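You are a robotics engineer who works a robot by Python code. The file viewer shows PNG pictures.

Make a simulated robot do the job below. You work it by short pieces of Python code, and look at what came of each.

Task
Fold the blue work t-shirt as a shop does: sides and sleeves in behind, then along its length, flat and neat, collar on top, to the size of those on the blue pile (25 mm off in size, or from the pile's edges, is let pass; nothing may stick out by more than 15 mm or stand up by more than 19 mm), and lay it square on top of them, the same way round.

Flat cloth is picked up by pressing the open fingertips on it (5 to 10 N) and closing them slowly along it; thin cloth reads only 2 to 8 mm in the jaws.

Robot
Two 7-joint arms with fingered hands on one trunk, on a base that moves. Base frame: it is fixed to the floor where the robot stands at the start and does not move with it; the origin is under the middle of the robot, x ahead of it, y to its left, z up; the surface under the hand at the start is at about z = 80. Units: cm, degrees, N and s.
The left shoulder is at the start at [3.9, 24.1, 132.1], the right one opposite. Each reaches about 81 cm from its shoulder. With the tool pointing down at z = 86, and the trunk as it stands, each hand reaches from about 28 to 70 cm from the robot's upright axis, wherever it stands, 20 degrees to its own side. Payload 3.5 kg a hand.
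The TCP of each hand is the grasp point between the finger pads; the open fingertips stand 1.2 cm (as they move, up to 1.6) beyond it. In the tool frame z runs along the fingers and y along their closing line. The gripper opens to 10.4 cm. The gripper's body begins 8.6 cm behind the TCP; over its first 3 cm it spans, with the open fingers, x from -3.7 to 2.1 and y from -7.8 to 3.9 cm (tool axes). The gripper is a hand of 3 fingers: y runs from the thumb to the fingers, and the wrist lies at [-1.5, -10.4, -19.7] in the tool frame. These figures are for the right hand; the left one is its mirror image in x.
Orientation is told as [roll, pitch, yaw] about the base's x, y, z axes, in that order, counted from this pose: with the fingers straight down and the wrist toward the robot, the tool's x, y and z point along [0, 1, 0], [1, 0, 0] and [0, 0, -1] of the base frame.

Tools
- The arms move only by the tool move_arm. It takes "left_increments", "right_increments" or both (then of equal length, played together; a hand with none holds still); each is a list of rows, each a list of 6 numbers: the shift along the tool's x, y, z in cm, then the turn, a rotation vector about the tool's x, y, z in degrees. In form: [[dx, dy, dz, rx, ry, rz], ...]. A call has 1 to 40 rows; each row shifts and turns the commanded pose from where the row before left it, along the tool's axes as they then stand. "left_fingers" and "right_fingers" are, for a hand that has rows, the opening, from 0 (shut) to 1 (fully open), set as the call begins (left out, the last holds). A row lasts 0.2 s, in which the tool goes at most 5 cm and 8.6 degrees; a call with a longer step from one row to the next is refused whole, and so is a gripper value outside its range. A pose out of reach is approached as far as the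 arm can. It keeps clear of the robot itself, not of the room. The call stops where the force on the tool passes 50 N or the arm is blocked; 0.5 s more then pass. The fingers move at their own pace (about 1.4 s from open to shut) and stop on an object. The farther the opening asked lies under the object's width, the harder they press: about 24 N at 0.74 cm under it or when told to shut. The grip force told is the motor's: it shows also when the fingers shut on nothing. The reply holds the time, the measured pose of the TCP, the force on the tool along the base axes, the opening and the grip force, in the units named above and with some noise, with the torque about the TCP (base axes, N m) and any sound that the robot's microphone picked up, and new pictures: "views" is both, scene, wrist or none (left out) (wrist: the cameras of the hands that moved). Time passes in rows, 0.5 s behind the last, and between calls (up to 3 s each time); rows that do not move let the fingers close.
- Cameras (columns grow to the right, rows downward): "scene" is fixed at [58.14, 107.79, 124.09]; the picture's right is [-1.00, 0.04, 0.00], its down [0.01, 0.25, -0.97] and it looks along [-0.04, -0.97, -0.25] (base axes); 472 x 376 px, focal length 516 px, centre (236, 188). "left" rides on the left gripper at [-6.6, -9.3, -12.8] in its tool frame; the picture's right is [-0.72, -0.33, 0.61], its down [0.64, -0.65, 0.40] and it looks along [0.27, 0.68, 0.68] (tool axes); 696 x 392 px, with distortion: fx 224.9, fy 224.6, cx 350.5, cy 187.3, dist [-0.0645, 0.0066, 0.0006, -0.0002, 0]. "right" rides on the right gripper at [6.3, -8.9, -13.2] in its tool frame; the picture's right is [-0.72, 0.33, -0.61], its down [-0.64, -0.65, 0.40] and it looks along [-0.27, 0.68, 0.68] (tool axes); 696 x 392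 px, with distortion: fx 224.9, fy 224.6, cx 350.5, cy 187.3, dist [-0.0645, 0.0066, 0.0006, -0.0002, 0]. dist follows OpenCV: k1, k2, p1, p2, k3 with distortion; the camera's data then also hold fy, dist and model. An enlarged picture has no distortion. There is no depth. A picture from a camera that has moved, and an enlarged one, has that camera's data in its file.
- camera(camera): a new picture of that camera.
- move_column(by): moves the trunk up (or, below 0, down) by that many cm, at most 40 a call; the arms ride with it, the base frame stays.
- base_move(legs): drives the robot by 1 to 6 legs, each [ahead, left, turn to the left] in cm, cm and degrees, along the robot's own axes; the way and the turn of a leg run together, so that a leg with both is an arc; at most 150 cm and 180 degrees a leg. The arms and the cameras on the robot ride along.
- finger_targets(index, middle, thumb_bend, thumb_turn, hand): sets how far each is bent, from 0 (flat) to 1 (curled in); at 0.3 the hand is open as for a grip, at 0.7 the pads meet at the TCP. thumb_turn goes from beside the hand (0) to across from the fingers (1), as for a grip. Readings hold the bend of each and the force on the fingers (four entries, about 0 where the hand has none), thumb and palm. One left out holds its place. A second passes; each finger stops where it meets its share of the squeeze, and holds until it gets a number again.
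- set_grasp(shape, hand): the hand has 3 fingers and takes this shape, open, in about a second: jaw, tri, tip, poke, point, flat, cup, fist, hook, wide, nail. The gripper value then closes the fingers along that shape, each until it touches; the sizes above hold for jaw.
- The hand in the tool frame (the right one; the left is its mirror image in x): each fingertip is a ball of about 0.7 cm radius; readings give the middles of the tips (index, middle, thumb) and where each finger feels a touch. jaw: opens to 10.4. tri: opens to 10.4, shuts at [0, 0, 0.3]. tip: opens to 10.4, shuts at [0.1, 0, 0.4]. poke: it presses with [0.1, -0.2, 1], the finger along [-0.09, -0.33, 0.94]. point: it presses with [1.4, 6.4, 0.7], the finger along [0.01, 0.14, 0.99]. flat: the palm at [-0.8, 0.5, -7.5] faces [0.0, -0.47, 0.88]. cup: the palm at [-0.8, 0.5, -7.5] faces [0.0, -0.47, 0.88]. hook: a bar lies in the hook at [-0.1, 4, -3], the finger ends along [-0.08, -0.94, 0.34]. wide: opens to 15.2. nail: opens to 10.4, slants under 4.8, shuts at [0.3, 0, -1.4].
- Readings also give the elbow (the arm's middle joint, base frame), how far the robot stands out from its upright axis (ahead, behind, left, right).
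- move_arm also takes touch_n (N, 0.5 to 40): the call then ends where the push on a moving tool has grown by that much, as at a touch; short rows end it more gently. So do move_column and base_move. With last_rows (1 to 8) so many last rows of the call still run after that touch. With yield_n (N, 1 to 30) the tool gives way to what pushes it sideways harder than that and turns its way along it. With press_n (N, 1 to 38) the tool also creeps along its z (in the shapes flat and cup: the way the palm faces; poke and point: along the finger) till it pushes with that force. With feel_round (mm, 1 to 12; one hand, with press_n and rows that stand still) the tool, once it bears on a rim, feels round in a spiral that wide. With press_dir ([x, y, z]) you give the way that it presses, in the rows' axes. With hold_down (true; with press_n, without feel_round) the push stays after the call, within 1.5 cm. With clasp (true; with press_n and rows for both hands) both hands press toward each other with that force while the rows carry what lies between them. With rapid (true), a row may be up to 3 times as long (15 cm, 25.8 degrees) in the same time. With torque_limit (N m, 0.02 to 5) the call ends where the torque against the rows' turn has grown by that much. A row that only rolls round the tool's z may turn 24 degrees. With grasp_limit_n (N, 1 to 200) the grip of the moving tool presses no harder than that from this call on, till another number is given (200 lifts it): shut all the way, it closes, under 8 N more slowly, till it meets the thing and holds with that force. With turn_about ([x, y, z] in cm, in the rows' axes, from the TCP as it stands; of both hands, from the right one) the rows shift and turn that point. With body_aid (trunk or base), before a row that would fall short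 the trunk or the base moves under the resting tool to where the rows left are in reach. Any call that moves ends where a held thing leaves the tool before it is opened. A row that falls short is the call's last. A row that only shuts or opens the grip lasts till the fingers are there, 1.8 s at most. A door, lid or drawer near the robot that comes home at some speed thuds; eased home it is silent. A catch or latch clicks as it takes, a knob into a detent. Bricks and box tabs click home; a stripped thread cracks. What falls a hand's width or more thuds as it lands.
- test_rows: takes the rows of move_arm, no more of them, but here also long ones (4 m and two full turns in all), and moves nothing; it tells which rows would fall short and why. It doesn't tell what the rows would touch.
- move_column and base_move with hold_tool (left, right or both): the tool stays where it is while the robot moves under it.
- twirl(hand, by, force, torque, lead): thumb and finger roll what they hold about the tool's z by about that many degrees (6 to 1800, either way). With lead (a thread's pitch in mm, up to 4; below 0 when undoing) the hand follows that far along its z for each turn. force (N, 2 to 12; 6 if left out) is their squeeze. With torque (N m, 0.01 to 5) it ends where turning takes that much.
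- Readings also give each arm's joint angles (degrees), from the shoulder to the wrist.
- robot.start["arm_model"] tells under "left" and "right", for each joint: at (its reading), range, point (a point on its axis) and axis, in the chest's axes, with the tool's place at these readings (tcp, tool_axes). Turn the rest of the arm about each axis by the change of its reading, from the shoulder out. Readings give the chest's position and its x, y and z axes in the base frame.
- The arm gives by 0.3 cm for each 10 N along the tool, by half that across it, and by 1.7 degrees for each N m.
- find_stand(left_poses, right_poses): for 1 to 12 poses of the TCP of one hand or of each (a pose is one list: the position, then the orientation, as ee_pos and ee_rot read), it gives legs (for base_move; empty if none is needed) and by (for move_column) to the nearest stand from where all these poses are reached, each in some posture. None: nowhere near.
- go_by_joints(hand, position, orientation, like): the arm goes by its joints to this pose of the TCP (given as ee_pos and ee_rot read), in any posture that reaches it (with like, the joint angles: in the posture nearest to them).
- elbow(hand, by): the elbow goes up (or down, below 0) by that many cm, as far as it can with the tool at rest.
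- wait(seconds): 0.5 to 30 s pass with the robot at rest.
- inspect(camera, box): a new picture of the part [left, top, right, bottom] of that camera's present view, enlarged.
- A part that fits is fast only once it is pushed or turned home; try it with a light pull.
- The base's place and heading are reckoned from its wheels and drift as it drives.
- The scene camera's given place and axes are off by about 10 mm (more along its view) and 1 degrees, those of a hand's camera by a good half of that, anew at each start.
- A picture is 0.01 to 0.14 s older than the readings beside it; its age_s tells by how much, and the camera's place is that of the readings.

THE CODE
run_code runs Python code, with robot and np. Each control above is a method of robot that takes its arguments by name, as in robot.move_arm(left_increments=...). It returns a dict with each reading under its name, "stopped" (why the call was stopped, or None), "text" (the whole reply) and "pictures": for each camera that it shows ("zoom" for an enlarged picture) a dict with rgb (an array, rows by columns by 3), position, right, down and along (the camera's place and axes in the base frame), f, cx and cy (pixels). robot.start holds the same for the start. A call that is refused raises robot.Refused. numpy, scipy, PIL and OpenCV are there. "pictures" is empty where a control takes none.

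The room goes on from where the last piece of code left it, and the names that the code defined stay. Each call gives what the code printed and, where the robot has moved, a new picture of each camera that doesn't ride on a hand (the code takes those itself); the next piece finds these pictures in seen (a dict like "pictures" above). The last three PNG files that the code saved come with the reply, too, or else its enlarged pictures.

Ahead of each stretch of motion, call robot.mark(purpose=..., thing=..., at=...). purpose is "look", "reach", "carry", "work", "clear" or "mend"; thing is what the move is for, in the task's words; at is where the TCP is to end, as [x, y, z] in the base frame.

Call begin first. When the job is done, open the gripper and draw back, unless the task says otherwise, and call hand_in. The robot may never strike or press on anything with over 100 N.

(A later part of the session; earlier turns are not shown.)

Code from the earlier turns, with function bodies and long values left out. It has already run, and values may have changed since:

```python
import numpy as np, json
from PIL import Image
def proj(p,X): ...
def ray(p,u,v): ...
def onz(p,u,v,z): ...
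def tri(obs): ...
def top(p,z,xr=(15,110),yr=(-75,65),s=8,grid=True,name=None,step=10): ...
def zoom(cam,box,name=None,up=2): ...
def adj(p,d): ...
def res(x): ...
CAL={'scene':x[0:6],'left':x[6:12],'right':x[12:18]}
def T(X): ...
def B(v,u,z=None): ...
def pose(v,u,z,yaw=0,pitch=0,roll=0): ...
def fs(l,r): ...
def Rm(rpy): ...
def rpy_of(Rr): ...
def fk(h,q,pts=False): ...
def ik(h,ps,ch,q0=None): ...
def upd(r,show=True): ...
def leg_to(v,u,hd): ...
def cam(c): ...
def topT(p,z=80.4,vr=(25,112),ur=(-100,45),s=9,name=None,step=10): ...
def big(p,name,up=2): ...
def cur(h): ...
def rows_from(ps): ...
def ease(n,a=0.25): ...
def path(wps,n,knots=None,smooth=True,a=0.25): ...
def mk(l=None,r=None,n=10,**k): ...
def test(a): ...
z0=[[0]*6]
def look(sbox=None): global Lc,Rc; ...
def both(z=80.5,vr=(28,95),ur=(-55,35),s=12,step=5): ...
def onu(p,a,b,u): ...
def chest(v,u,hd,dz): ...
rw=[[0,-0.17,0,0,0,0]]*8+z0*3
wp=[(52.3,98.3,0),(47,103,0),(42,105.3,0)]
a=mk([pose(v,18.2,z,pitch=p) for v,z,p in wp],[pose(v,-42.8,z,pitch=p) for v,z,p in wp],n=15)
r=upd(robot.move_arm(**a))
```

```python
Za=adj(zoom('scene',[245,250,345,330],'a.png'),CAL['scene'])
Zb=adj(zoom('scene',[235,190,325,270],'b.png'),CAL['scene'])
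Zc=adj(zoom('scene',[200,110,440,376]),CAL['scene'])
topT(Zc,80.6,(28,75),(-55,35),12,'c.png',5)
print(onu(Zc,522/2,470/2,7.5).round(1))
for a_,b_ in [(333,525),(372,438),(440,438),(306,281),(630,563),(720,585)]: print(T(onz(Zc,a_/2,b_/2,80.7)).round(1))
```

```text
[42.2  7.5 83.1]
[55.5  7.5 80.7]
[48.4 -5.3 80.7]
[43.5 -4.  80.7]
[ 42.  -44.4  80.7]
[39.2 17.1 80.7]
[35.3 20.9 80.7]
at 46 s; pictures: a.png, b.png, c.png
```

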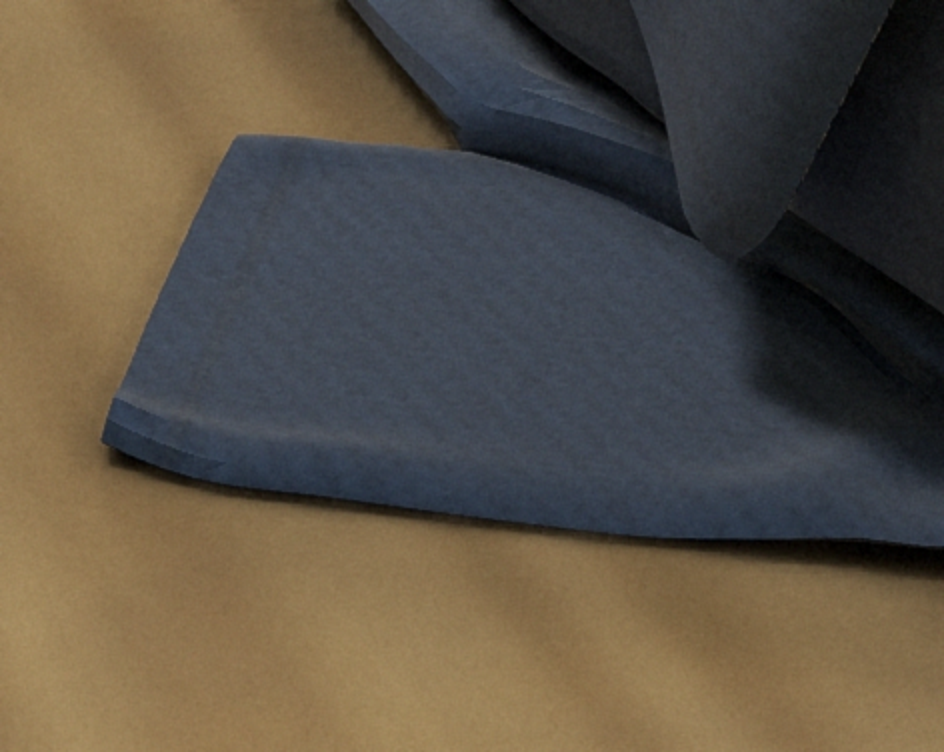

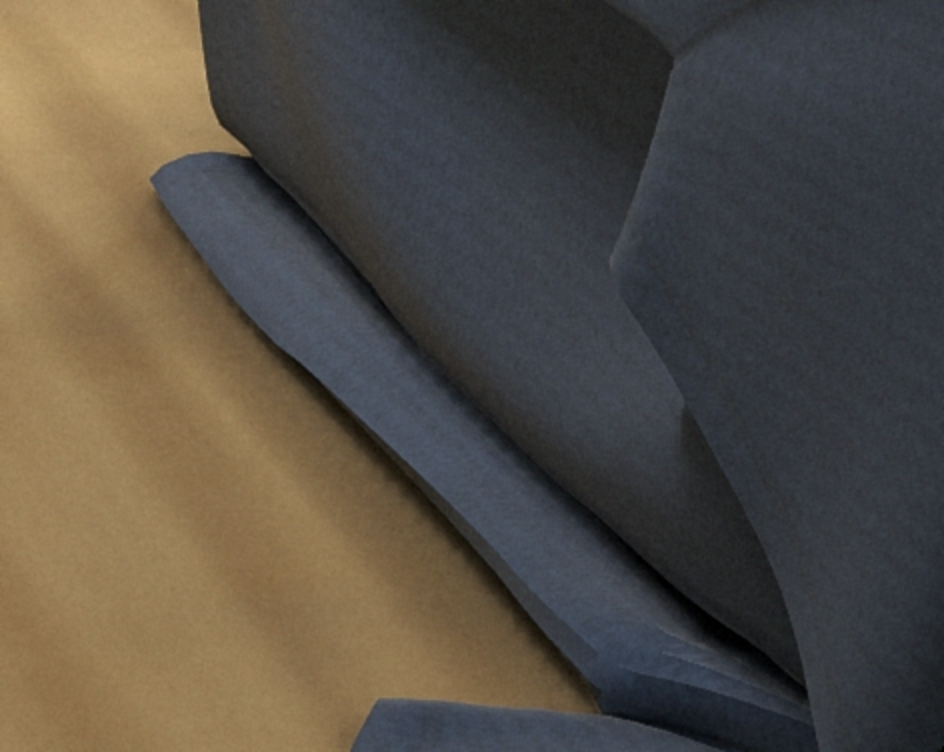

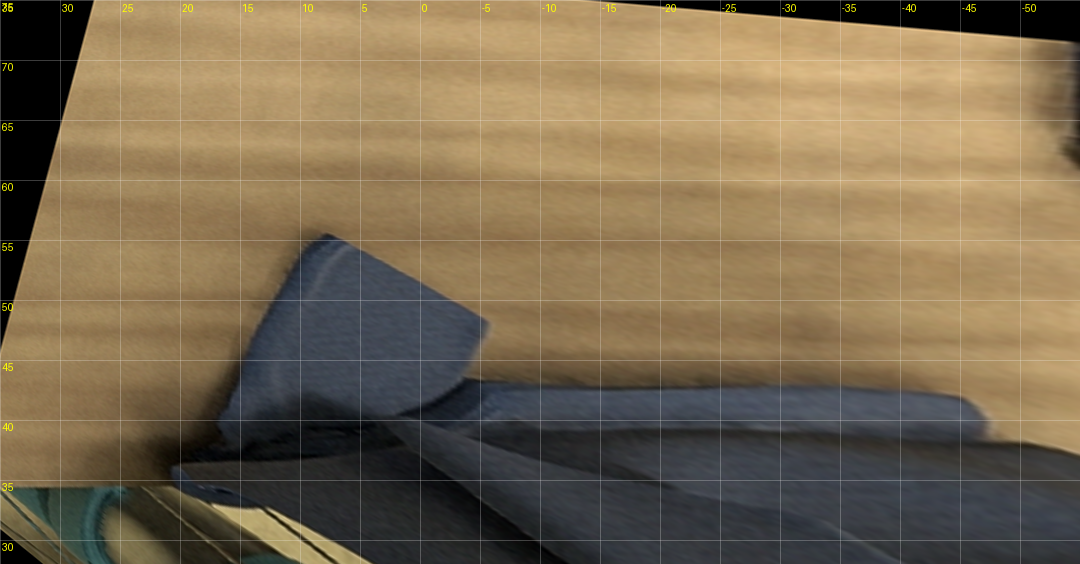

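```python
Za=adj(zoom('scene',[325,270,405,334],'a.png'),CAL['scene'])
from PIL import ImageEnhance
def bright(p,name,g=0.55,up=2):
    a=(255*(p['rgb']/255.)**g).astype(np.uint8); im=Image.fromarray(a); im.resize((im.width*up,im.height*up),Image.BICUBIC).save(name)
bright(Za,'a.png')
Zb=adj(zoom('right',[150,240,300,340]),CAL['right']); bright(Zb,'b.png',0.45)
Zd=adj(zoom('left',[400,200,696,360]),CAL['left']); bright(Zd,'c.png',0.45)
```

```text
at 46 s; pictures: a.png, b.png, c.png
```

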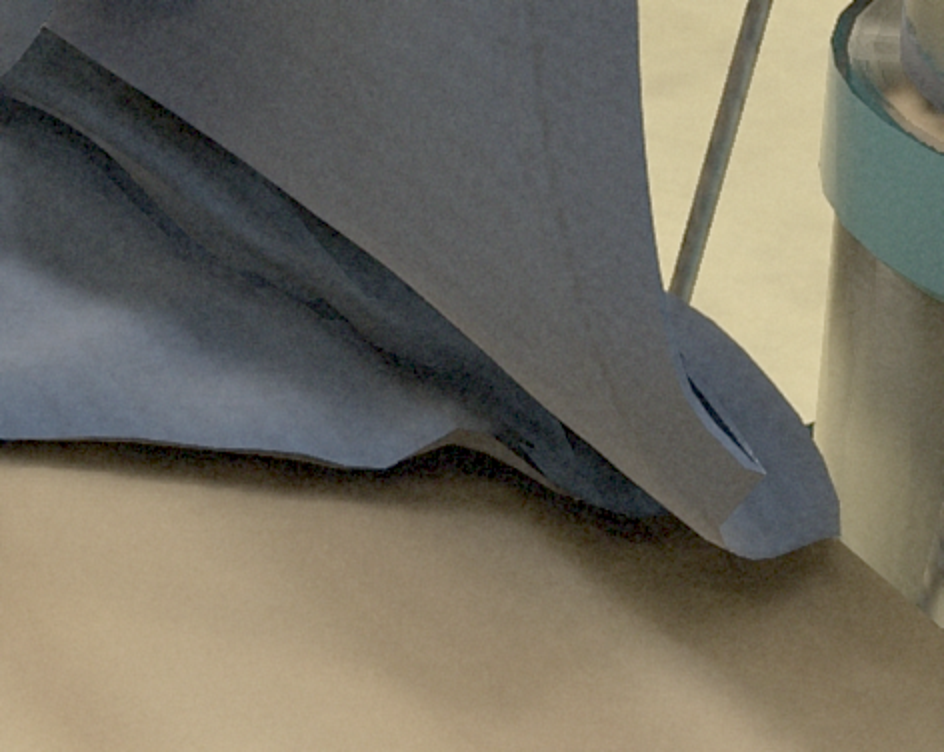

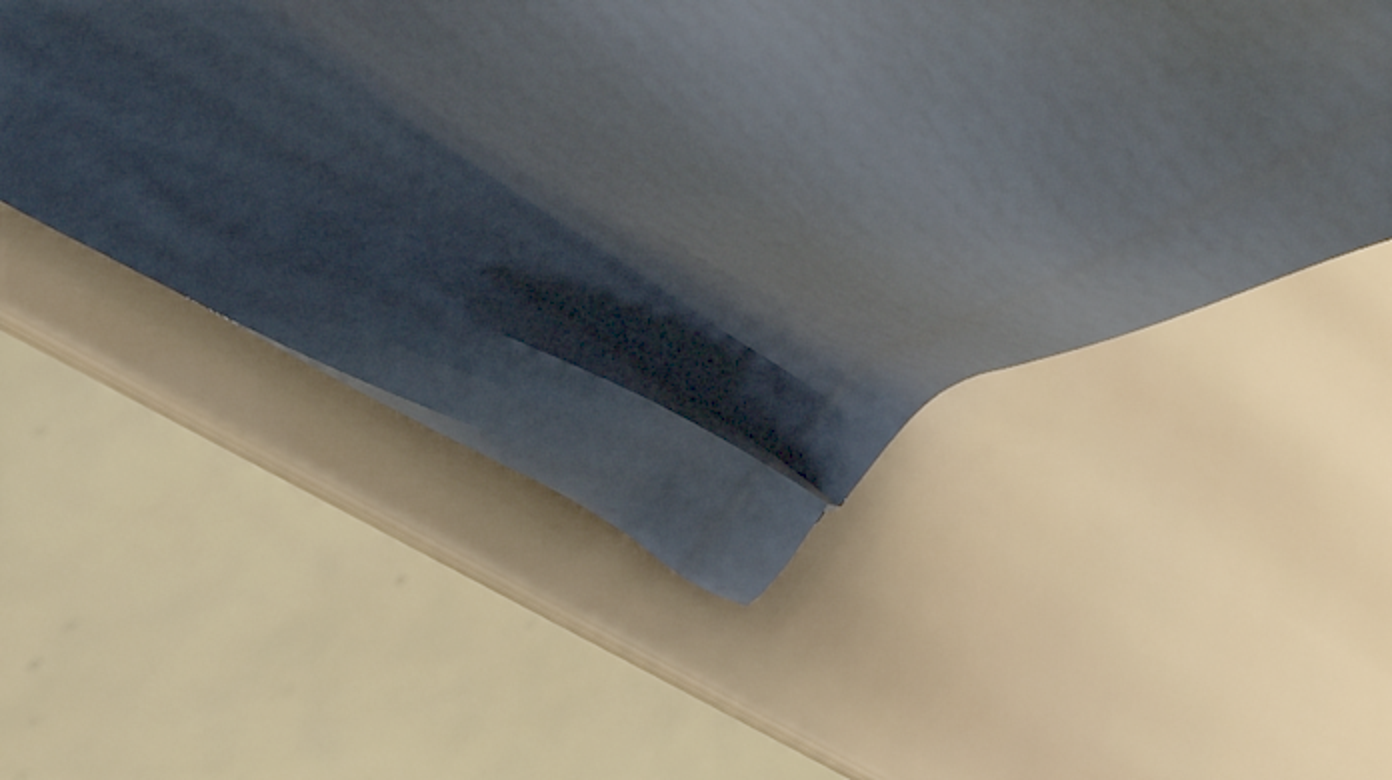

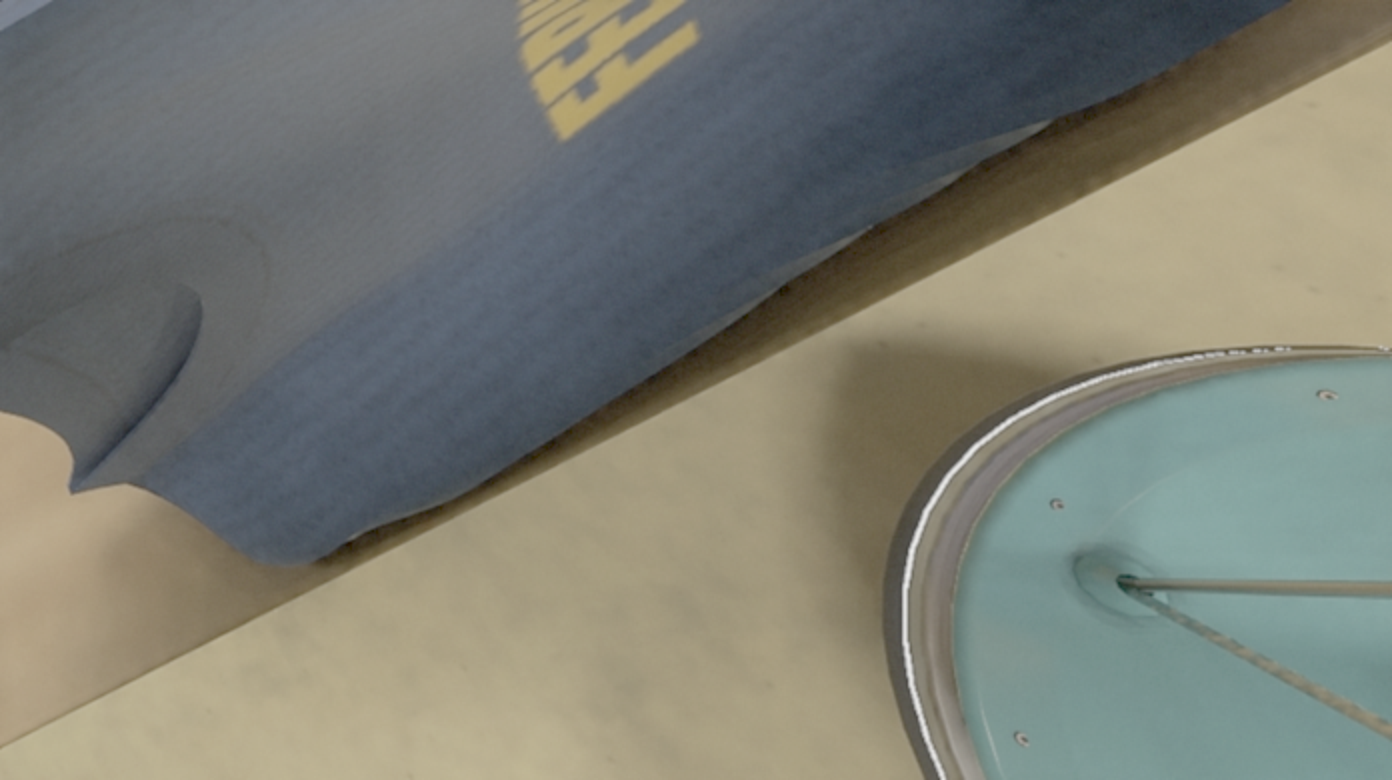

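```python
ch=chest(4.4,-12.5,0,-6)
for v,z in [(45,112),(50,120),(58,128),(66,133),(69,133),(56,122),(43,114),(43,110),(43,106)]:
    o=[]
    for pt in [0,-10,-20,-30,-40]:
        q,e=ik('left',pose(v,18.2,z,pitch=pt),ch,[50,40,0,100,40,-100,20]); o.append((pt,float(round(e,1)),int(q[3]),int(q[5])))
    print(v,z,o)
```

```text
45 112 [(0, 0.0, 135, -113), (-10, 0.0, 142, -112), (-20, 2.5, 142, -76), (-30, 4.4, 142, -70), (-40, 5.2, 142, -58)]
50 120 [(0, 0.0, 119, -113), (-10, 0.0, 127, -113), (-20, 0.0, 135, -109), (-30, 0.0, 142, -100), (-40, 1.8, 142, -74)]
58 128 [(0, 0.0, 90, -113), (-10, 0.0, 101, -113), (-20, 0.0, 111, -108), (-30, 0.0, 120, -100), (-40, 0.0, 126, -89)]
66 133 [(0, 0.0, 54, -107), (-10, 0.0, 71, -105), (-20, 0.0, 85, -99), (-30, 0.0, 95, -92), (-40, 0.0, 104, -83)]
69 133 [(0, 0.0, 37, -98), (-10, 0.0, 60, -99), (-20, 0.0, 76, -94), (-30, 0.0, 87, -87), (-40, 0.0, 96, -79)]
56 122 [(0, 0.0, 103, -113), (-10, 0.0, 113, -113), (-20, 0.0, 121, -105), (-30, 0.0, 129, -95), (-40, 0.0, 134, -84)]
43 114 [(0, 0.0, 138, -113), (-10, 1.2, 142, -93), (-20, 3.7, 142, -81), (-30, 5.9, 142, -74), (-40, 7.0, 142, -59)]
43 110 [(0, 0.0, 140, -113), (-10, 1.7, 142, -83), (-20, 4.0, 142, -76), (-30, 5.6, 142, -66), (-40, 5.9, 142, -52)]
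43 106 [(0, 0.0, 141, -111), (-10, 1.7, 142, -79), (-20, 3.6, 142, -71), (-30, 4.6, 142, -60), (-40, 4.0, 142, -47)]
at 46 s; pictures: none, as the robot has not moved
```

```python
robot.mark(purpose='mend',thing='blue work t-shirt, lay the rucked near flap again',at=B(43.5,18.2,107).tolist())
wp=[(45,112,0),(50,122,-12),(57,131,-20),(68,134,-20)]
a=mk([pose(v,18.3,z,pitch=p) for v,z,p in wp],[pose(v,-42.9,z,pitch=p) for v,z,p in wp],n=22,a=0.2)
t=robot.test_rows(**a)['text'];print(t)
if t.startswith('every row'):
    r=upd(robot.move_arm(**a))
    Lc=cam('left');Rc=cam('right');bright(Lc,'a.png',.7);bright(Rc,'b.png',.7)
    Sz=adj(zoom('scene',[20,10,340,330]),CAL['scene']);bright(Sz,'c.png',.7)
```

```text
every row is in reach
left fingertips at the last pose, as now bent (base frame): [[62.5, 33.4, 133.7], [62.1, 35.0, 133.7], [61.0, 33.6, 133.2]]
right fingertips at the last pose, as now bent (base frame): [[76.4, -25.2, 133.8], [76.9, -26.9, 133.8], [75.2, -26.1, 133.3]]
t 51.1 stopped None base [7.22, -11.12, 13.4] [  4.4 -12.5] chest z 126.23
left [ 68.08  18.48 133.95] rpy [ -0.1 -19.6   0.4] F [0.8, -1.2, -1.6] w 0.0 gf 19.9 ff [0.1, 0.0, 0.0, 0.0, 0.0, 0.0] q [93.4, 34.9, -34.9, 77.4, 44.1, -90.0, 19.8]
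right [ 67.95 -42.87 134.06] rpy [  0.  -20.   -0.1] F [-0.2, -0.6, -0.1] w 0.0 gf 20.2 ff [0.0, 0.1, 0.0, 0.0, 0.0, 0.0] q [94.2, 35.1, -37.1, 78.2, 45.2, -89.3, 21.4]
at 53 s; pictures: scene, a.png, b.png, c.png
```

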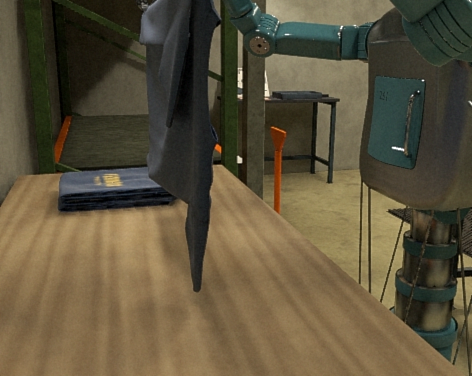

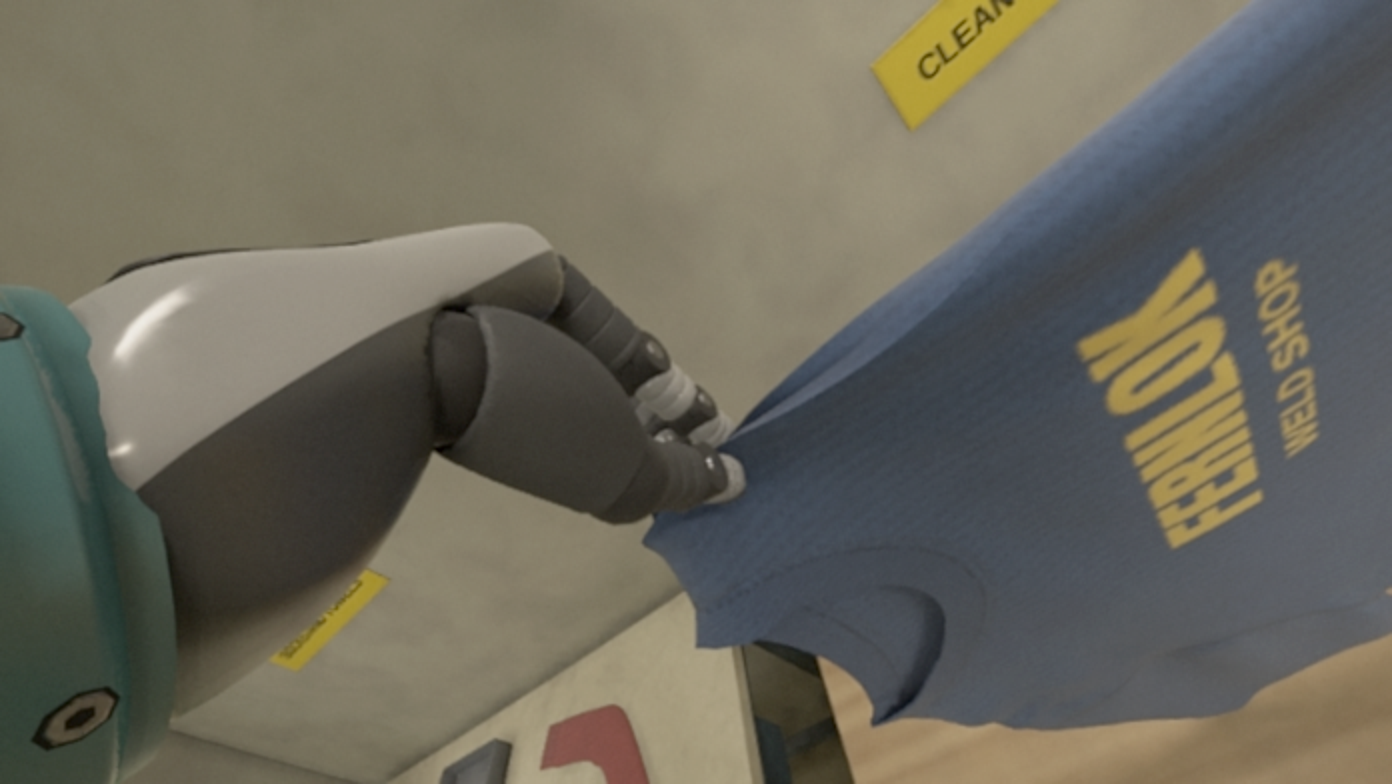

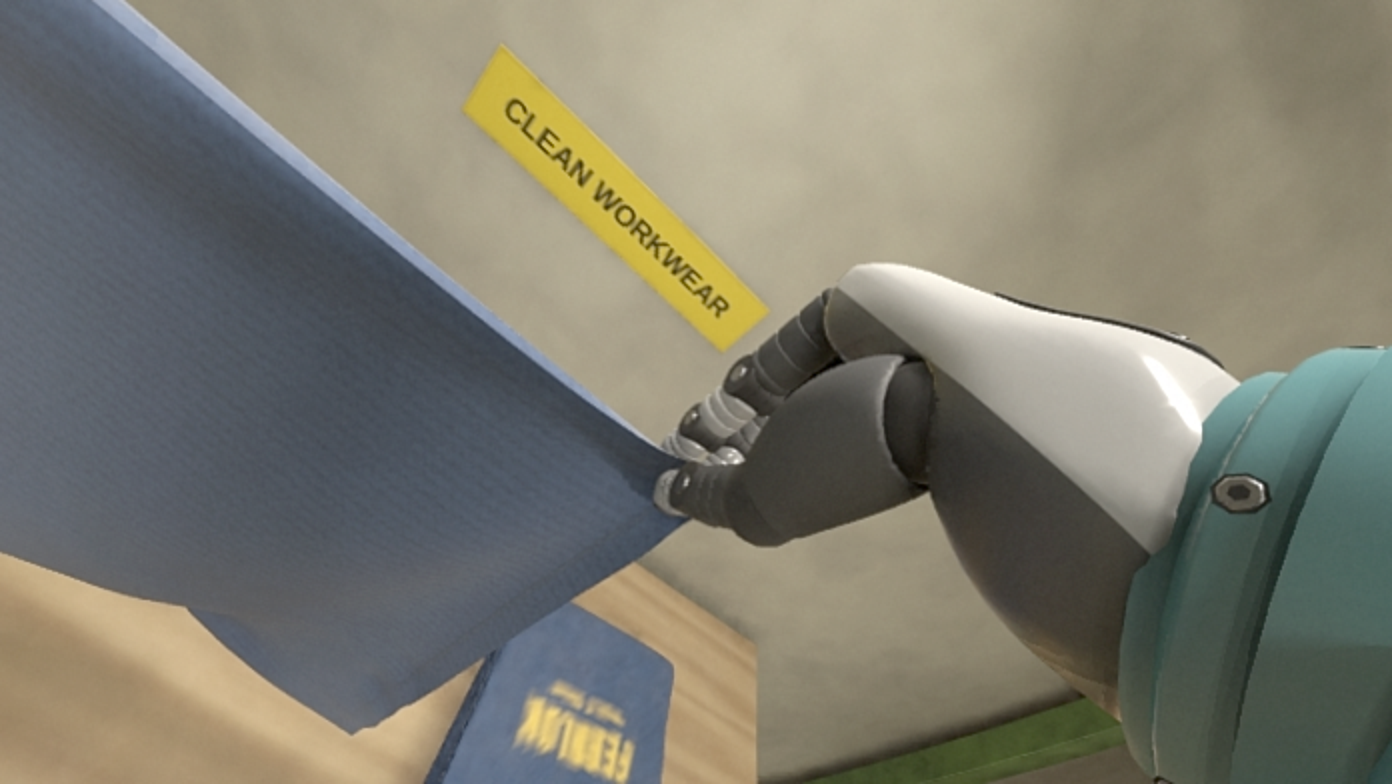

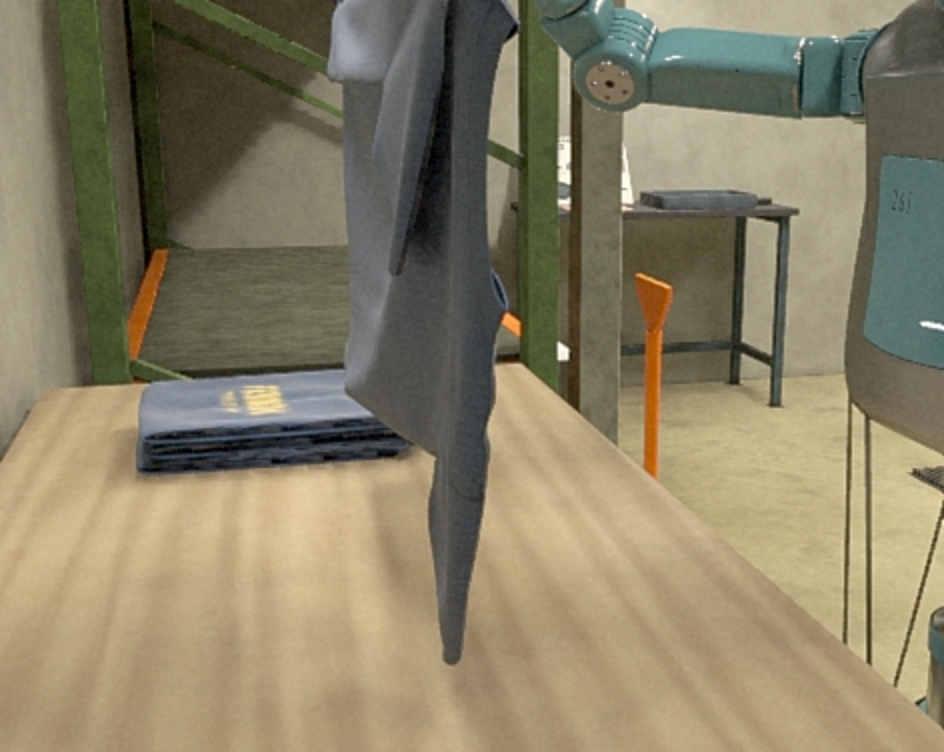

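```python
print('near sleeve tip',onu(Sz,452/2,663/2,7.7).round(1))
print('near hem corner',onu(Sz,345/2,391/2,-45.4).round(1),'armpit',onu(Sz,436/2,453/2,-3.7).round(1))
print('far sleeve tip',onu(Sz,396/2,275/2,7.7).round(1),'far hem corner',onu(Sz,329/2,78/2,-45.4).round(1))
X,e=tri([(Sz,345/2,391/2),(Rc,353/2,735/2)]);print(T(X).round(1),e)
topT(Rc,84.8,(50,100),(-95,-45),16,'a.png',5);
```

```text
near sleeve tip [67.3  7.7 83. ]
near hem corner [ 69.5 -45.4  91.8] armpit [66.3 -3.7 96.1]
far sleeve tip [ 70.7   7.7 112.4] far hem corner [ 69.8 -45.4 126. ]
[ 68.8 -45.   91.6] [[3.7, 0.9], [4.3, -5.2]]
at 53 s; pictures: a.png
```

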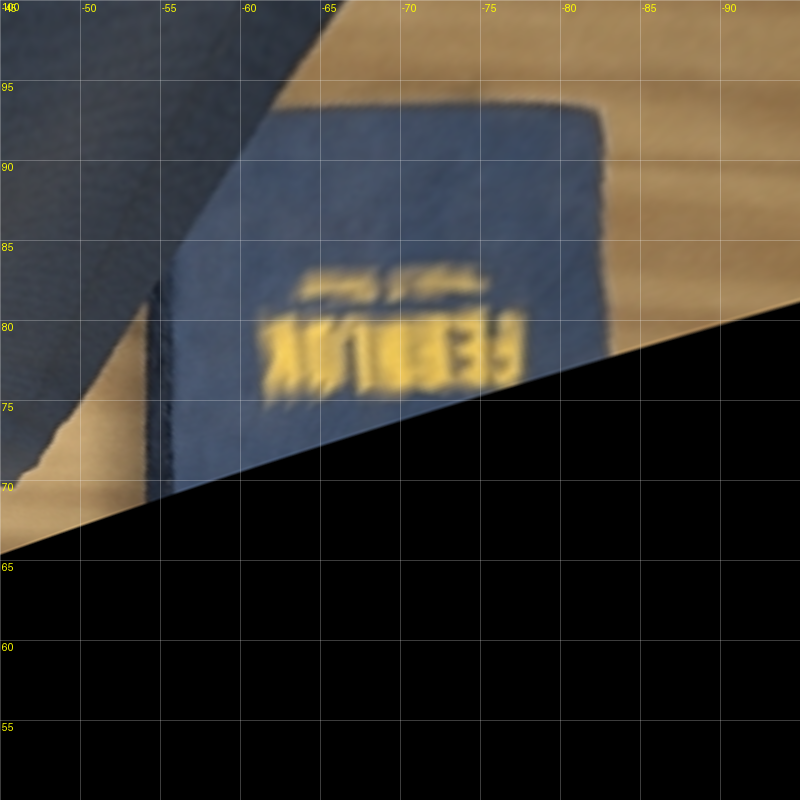

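```python
wp=[(67,131.2,-19),(52,119.3,-10),(43.5,113.2,0),(43,107.5,0)]
a=mk([pose(v,18.3,z,pitch=p) for v,z,p in wp],[pose(v,-42.9,z,pitch=p) for v,z,p in wp],n=26,a=0.15)
t=robot.test_rows(**a)['text'];print(t)
if t.startswith('every row'):
    r=upd(robot.move_arm(**a))
    Lc=cam('left');Rc=cam('right');bright(Lc,'a.png',.7)
    Sz=adj(zoom('scene',[170,110,410,340]),CAL['scene']);bright(Sz,'c.png',.7)
    topT(Sz,80.6,(28,75),(-55,35),12,'b.png',5)
```

```text
every row is in reach
left fingertips at the last pose, as now bent (base frame): [[38.1, 27.4, 107.0], [37.7, 29.0, 107.0], [36.5, 27.6, 107.0]]
right fingertips at the last pose, as now bent (base frame): [[51.9, -31.1, 107.1], [52.6, -32.9, 107.1], [50.7, -32.1, 107.1]]
t 58.6 stopped None base [7.22, -11.12, 13.4] [  4.4 -12.5] chest z 126.26
left [ 43.1   18.34 107.38] rpy [ 0.3 -0.1 -0.2] F [0.6, -1.0, -0.5] w 0.0 gf 20.2 ff [0.0, 0.0, 0.0, 0.1, 0.1, 0.0] q [30.1, 76.1, -17.3, 141.1, 58.2, -83.4, 53.5]
right [ 43.04 -42.93 107.42] rpy [ 0.3  0.  -0.1] F [-0.1, 0.8, -0.1] w 0.0 gf 19.8 ff [0.0, 0.0, 0.1, 0.0, 0.0, 0.1] q [37.3, 77.2, -25.3, 141.3, 58.6, -82.2, 56.0]
at 59 s; pictures: scene, a.png, c.png, b.png
```

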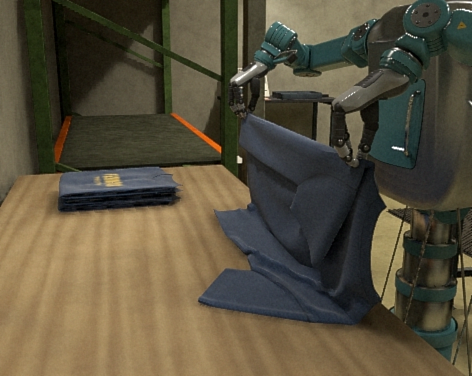

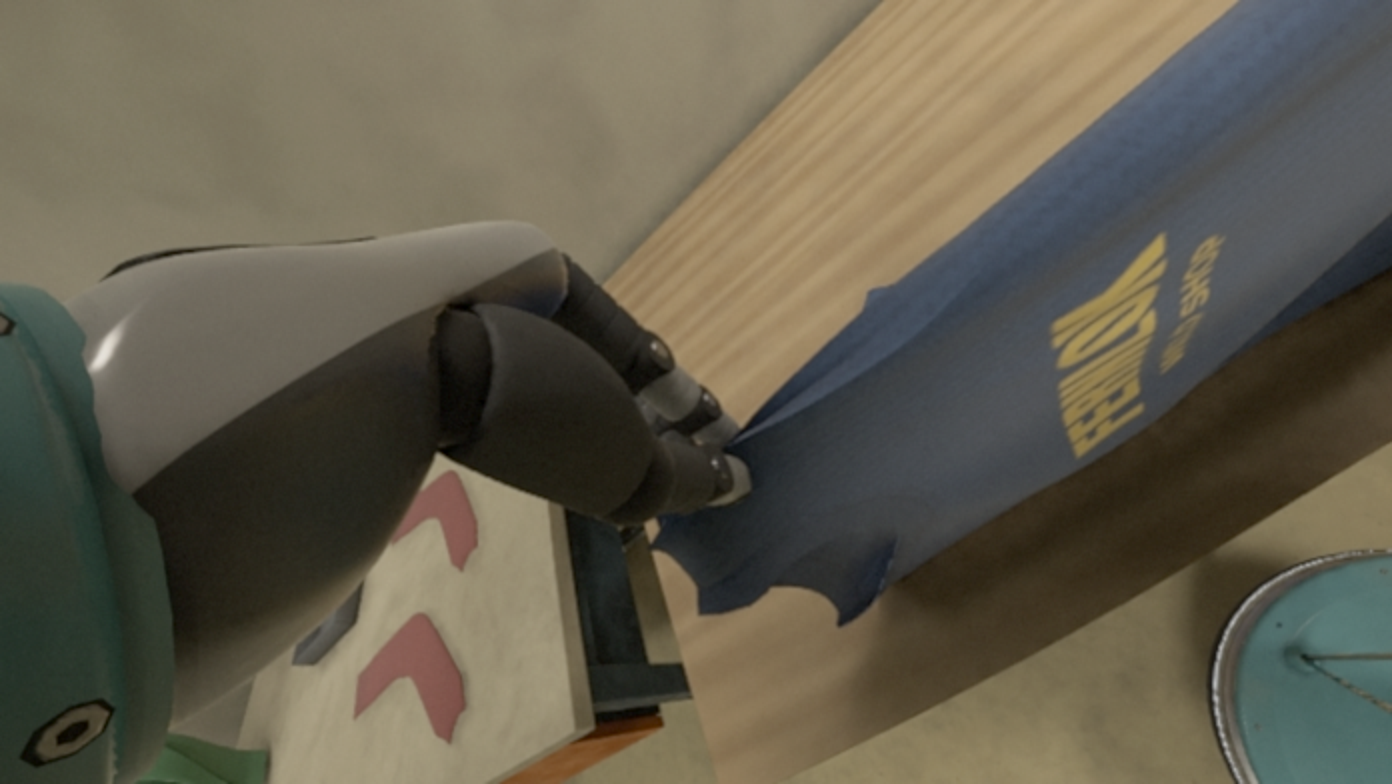

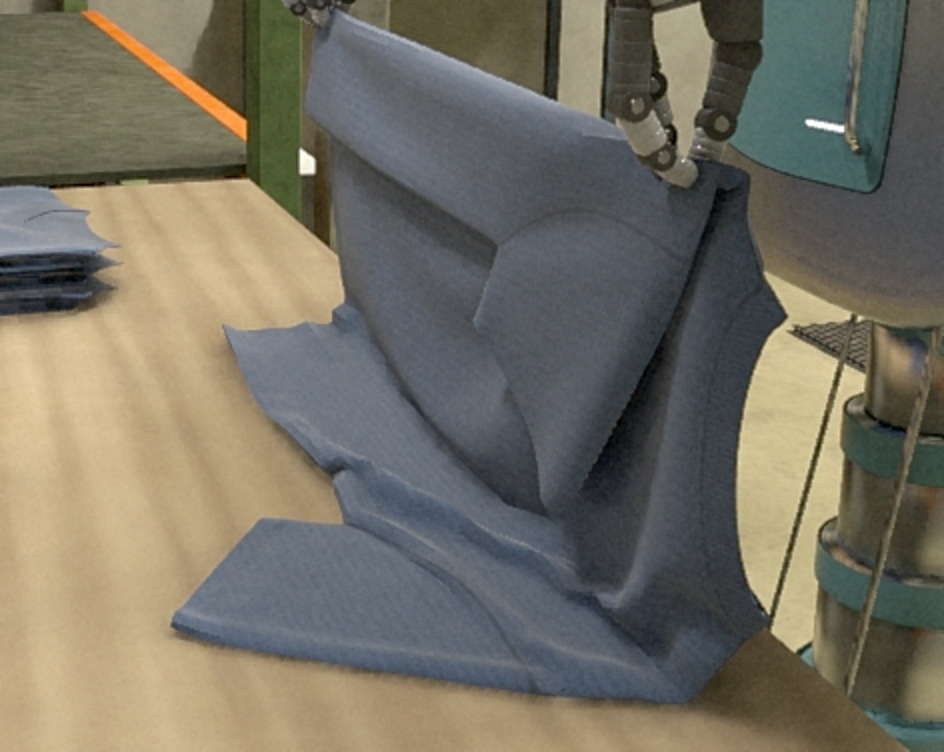

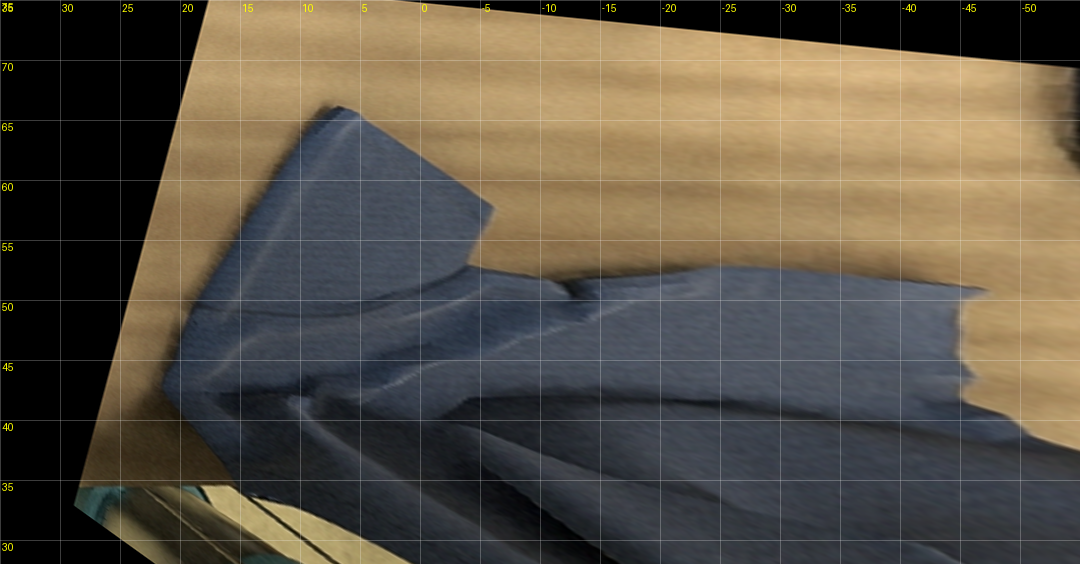

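```python
Za=adj(zoom('scene',[225,230,345,326]),CAL['scene']);bright(Za,'a.png',.7)
Zb=adj(zoom('scene',[205,185,285,265]),CAL['scene']);bright(Zb,'b.png',.7)
bright(Rc,'c.png',.55)
```

```text
at 59 s; pictures: a.png, b.png, c.png
```

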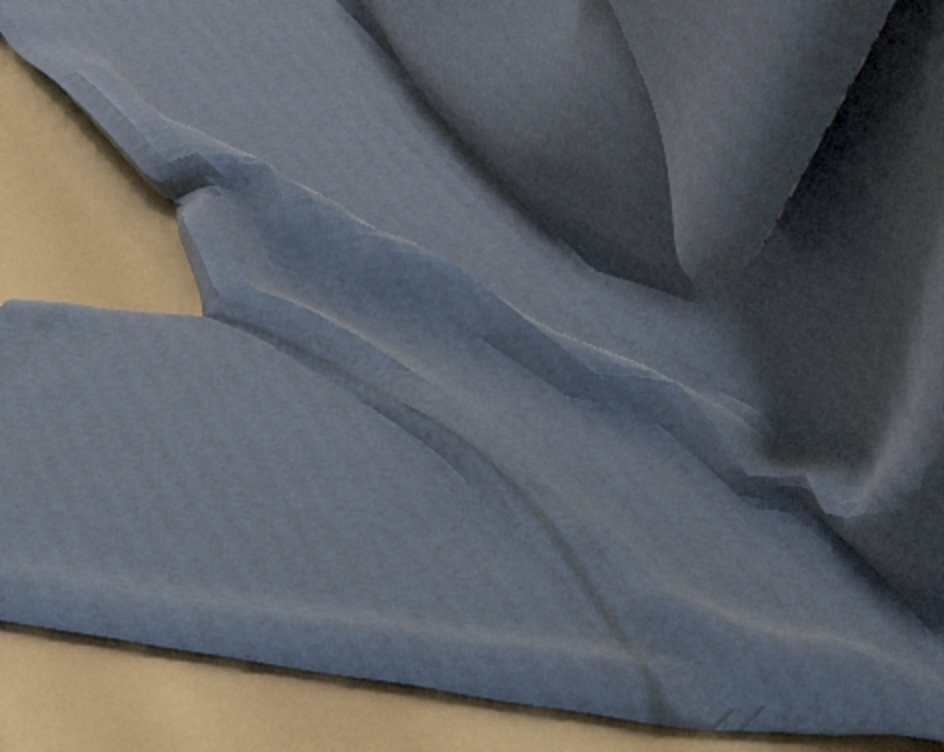

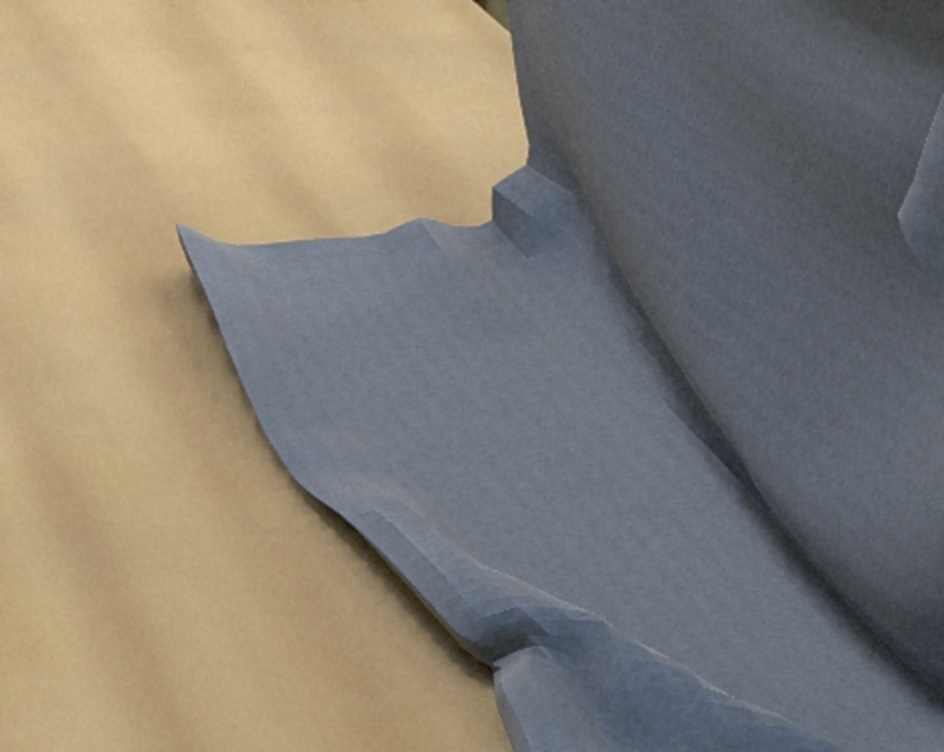

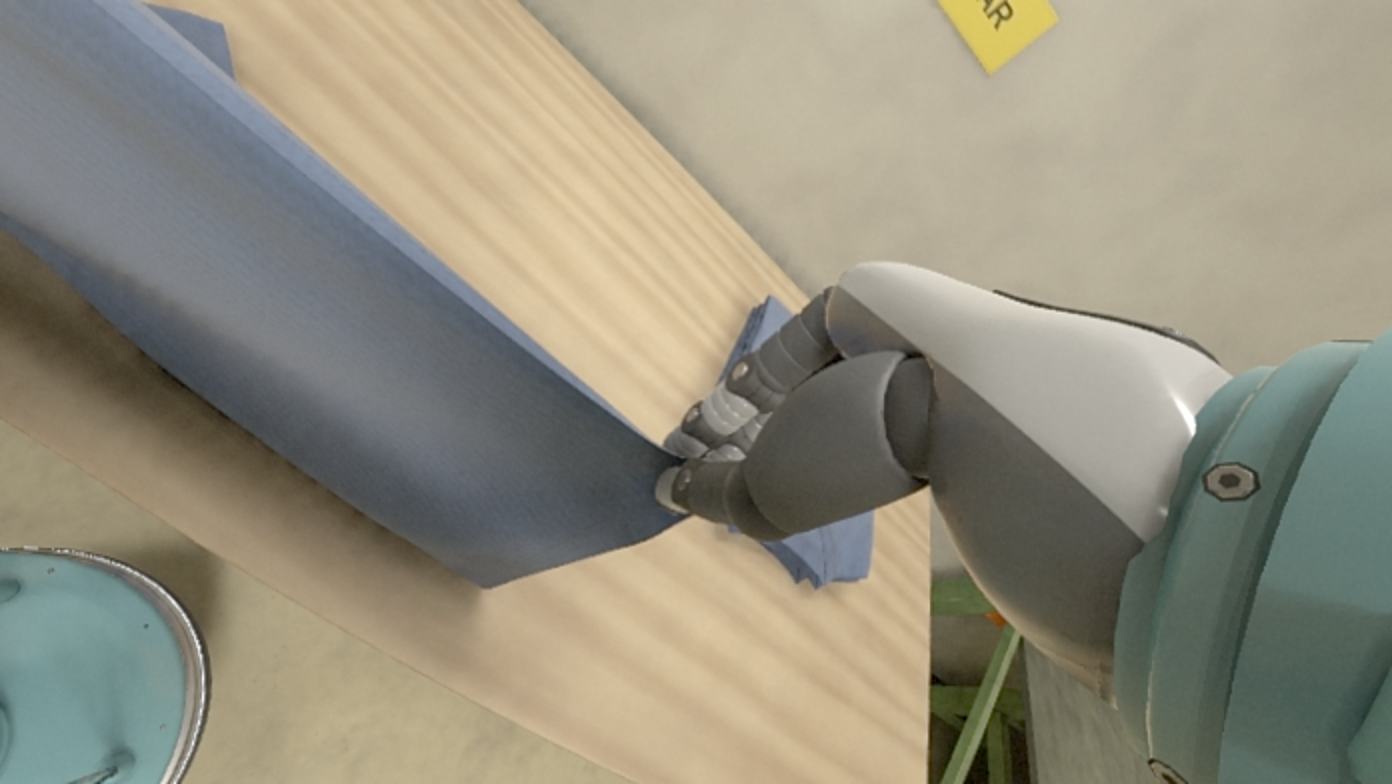

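```python
for v,z,p in [(40,110.5,8),(40,110.5,14),(41,110.5,5)]:
    a=mk([pose(v,18.3,z,pitch=p)],[pose(v,-42.9,z,pitch=p)],n=6)
    print(v,z,p,robot.test_rows(**a)['text'][:400])
```

```text
40 110.5 8 every row is in reach
left fingertips at the last pose, as now bent (base frame): [[35.0, 26.6, 110.1], [34.6, 28.3, 110.1], [33.4, 26.8, 110.3]]
right fingertips at the last pose, as now bent (base frame): [[48.9, -31.8, 110.1], [49.5, -33.6, 110.1], [47.7, -32.8, 110.3]]
40 110.5 14 every row is in reach
left fingertips at the last pose, as now bent (base frame): [[35.0, 26.6, 110.1], [34.6, 28.3, 110.1], [33.3, 26.8, 110.4]]
right fingertips at the last pose, as now bent (base frame): [[48.8, -31.8, 110.1], [49.5, -33.6, 110.1], [47.7, -32.8, 110.4]]
41 110.5 5 every row is in reach
left fingertips at the last pose, as now bent (base frame): [[36.0, 26.9, 110.1], [35.6, 28.5, 110.1], [34.3, 27.1, 110.3]]
right fingertips at the last pose, as now bent (base frame): [[49.9, -31.5, 110.1], [50.5, -33.3, 110.1], [48.7, -32.5, 110.2]]
at 59 s; pictures: scene
```

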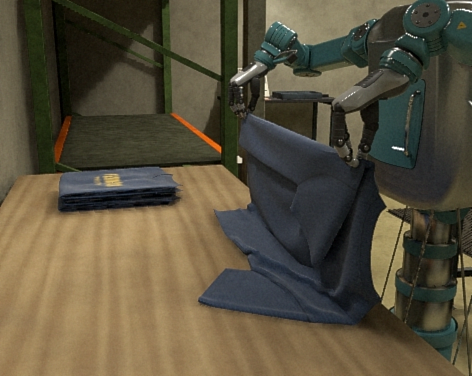

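```python
robot.mark(purpose='mend',thing='blue work t-shirt, draw the near flap smooth',at=B(35,18.3,110.5).tolist())
a=mk([pose(39.8,18.4,110.5,pitch=10)],[pose(39.8,-43.0,110.5,pitch=10)],n=5)
r=upd(robot.move_arm(**a),False)
r=upd(robot.base_move(legs=[[-5,0,0]]))
def scn(box=[170,110,410,340]):
    global Sz,Lc,Rc
    Lc=cam('left');Rc=cam('right');bright(Rc,'a.png',.6)
    Sz=adj(zoom('scene',box),CAL['scene']);bright(Sz,'c.png',.7)
    topT(Sz,80.6,(28,75),(-55,35),12,'b.png',5)
scn([190,110,430,340])
```

```text
t 62.4 stopped None base [1.96, -12.46, 13.3] [ -1.  -12.6] chest z 126.27
left [ 34.74  18.4  110.57] rpy [-0.2  9.9 -0.1] F [0.6, -1.5, 0.0] w 0.0 gf 20.3 ff [0.1, 0.0, 0.1, 0.1, 0.1, 0.0] q [42.1, 73.3, -17.1, 139.0, 74.3, -98.0, 52.0]
right [ 34.68 -43.04 110.55] rpy [-0.1 10.   0. ] F [0.0, 1.5, -0.8] w 0.0 gf 20.1 ff [0.0, 0.0, 0.0, 0.0, 0.0, 0.0] q [47.9, 73.5, -23.7, 139.3, 74.3, -97.4, 53.7]
at 64 s; pictures: scene, a.png, c.png, b.png
```

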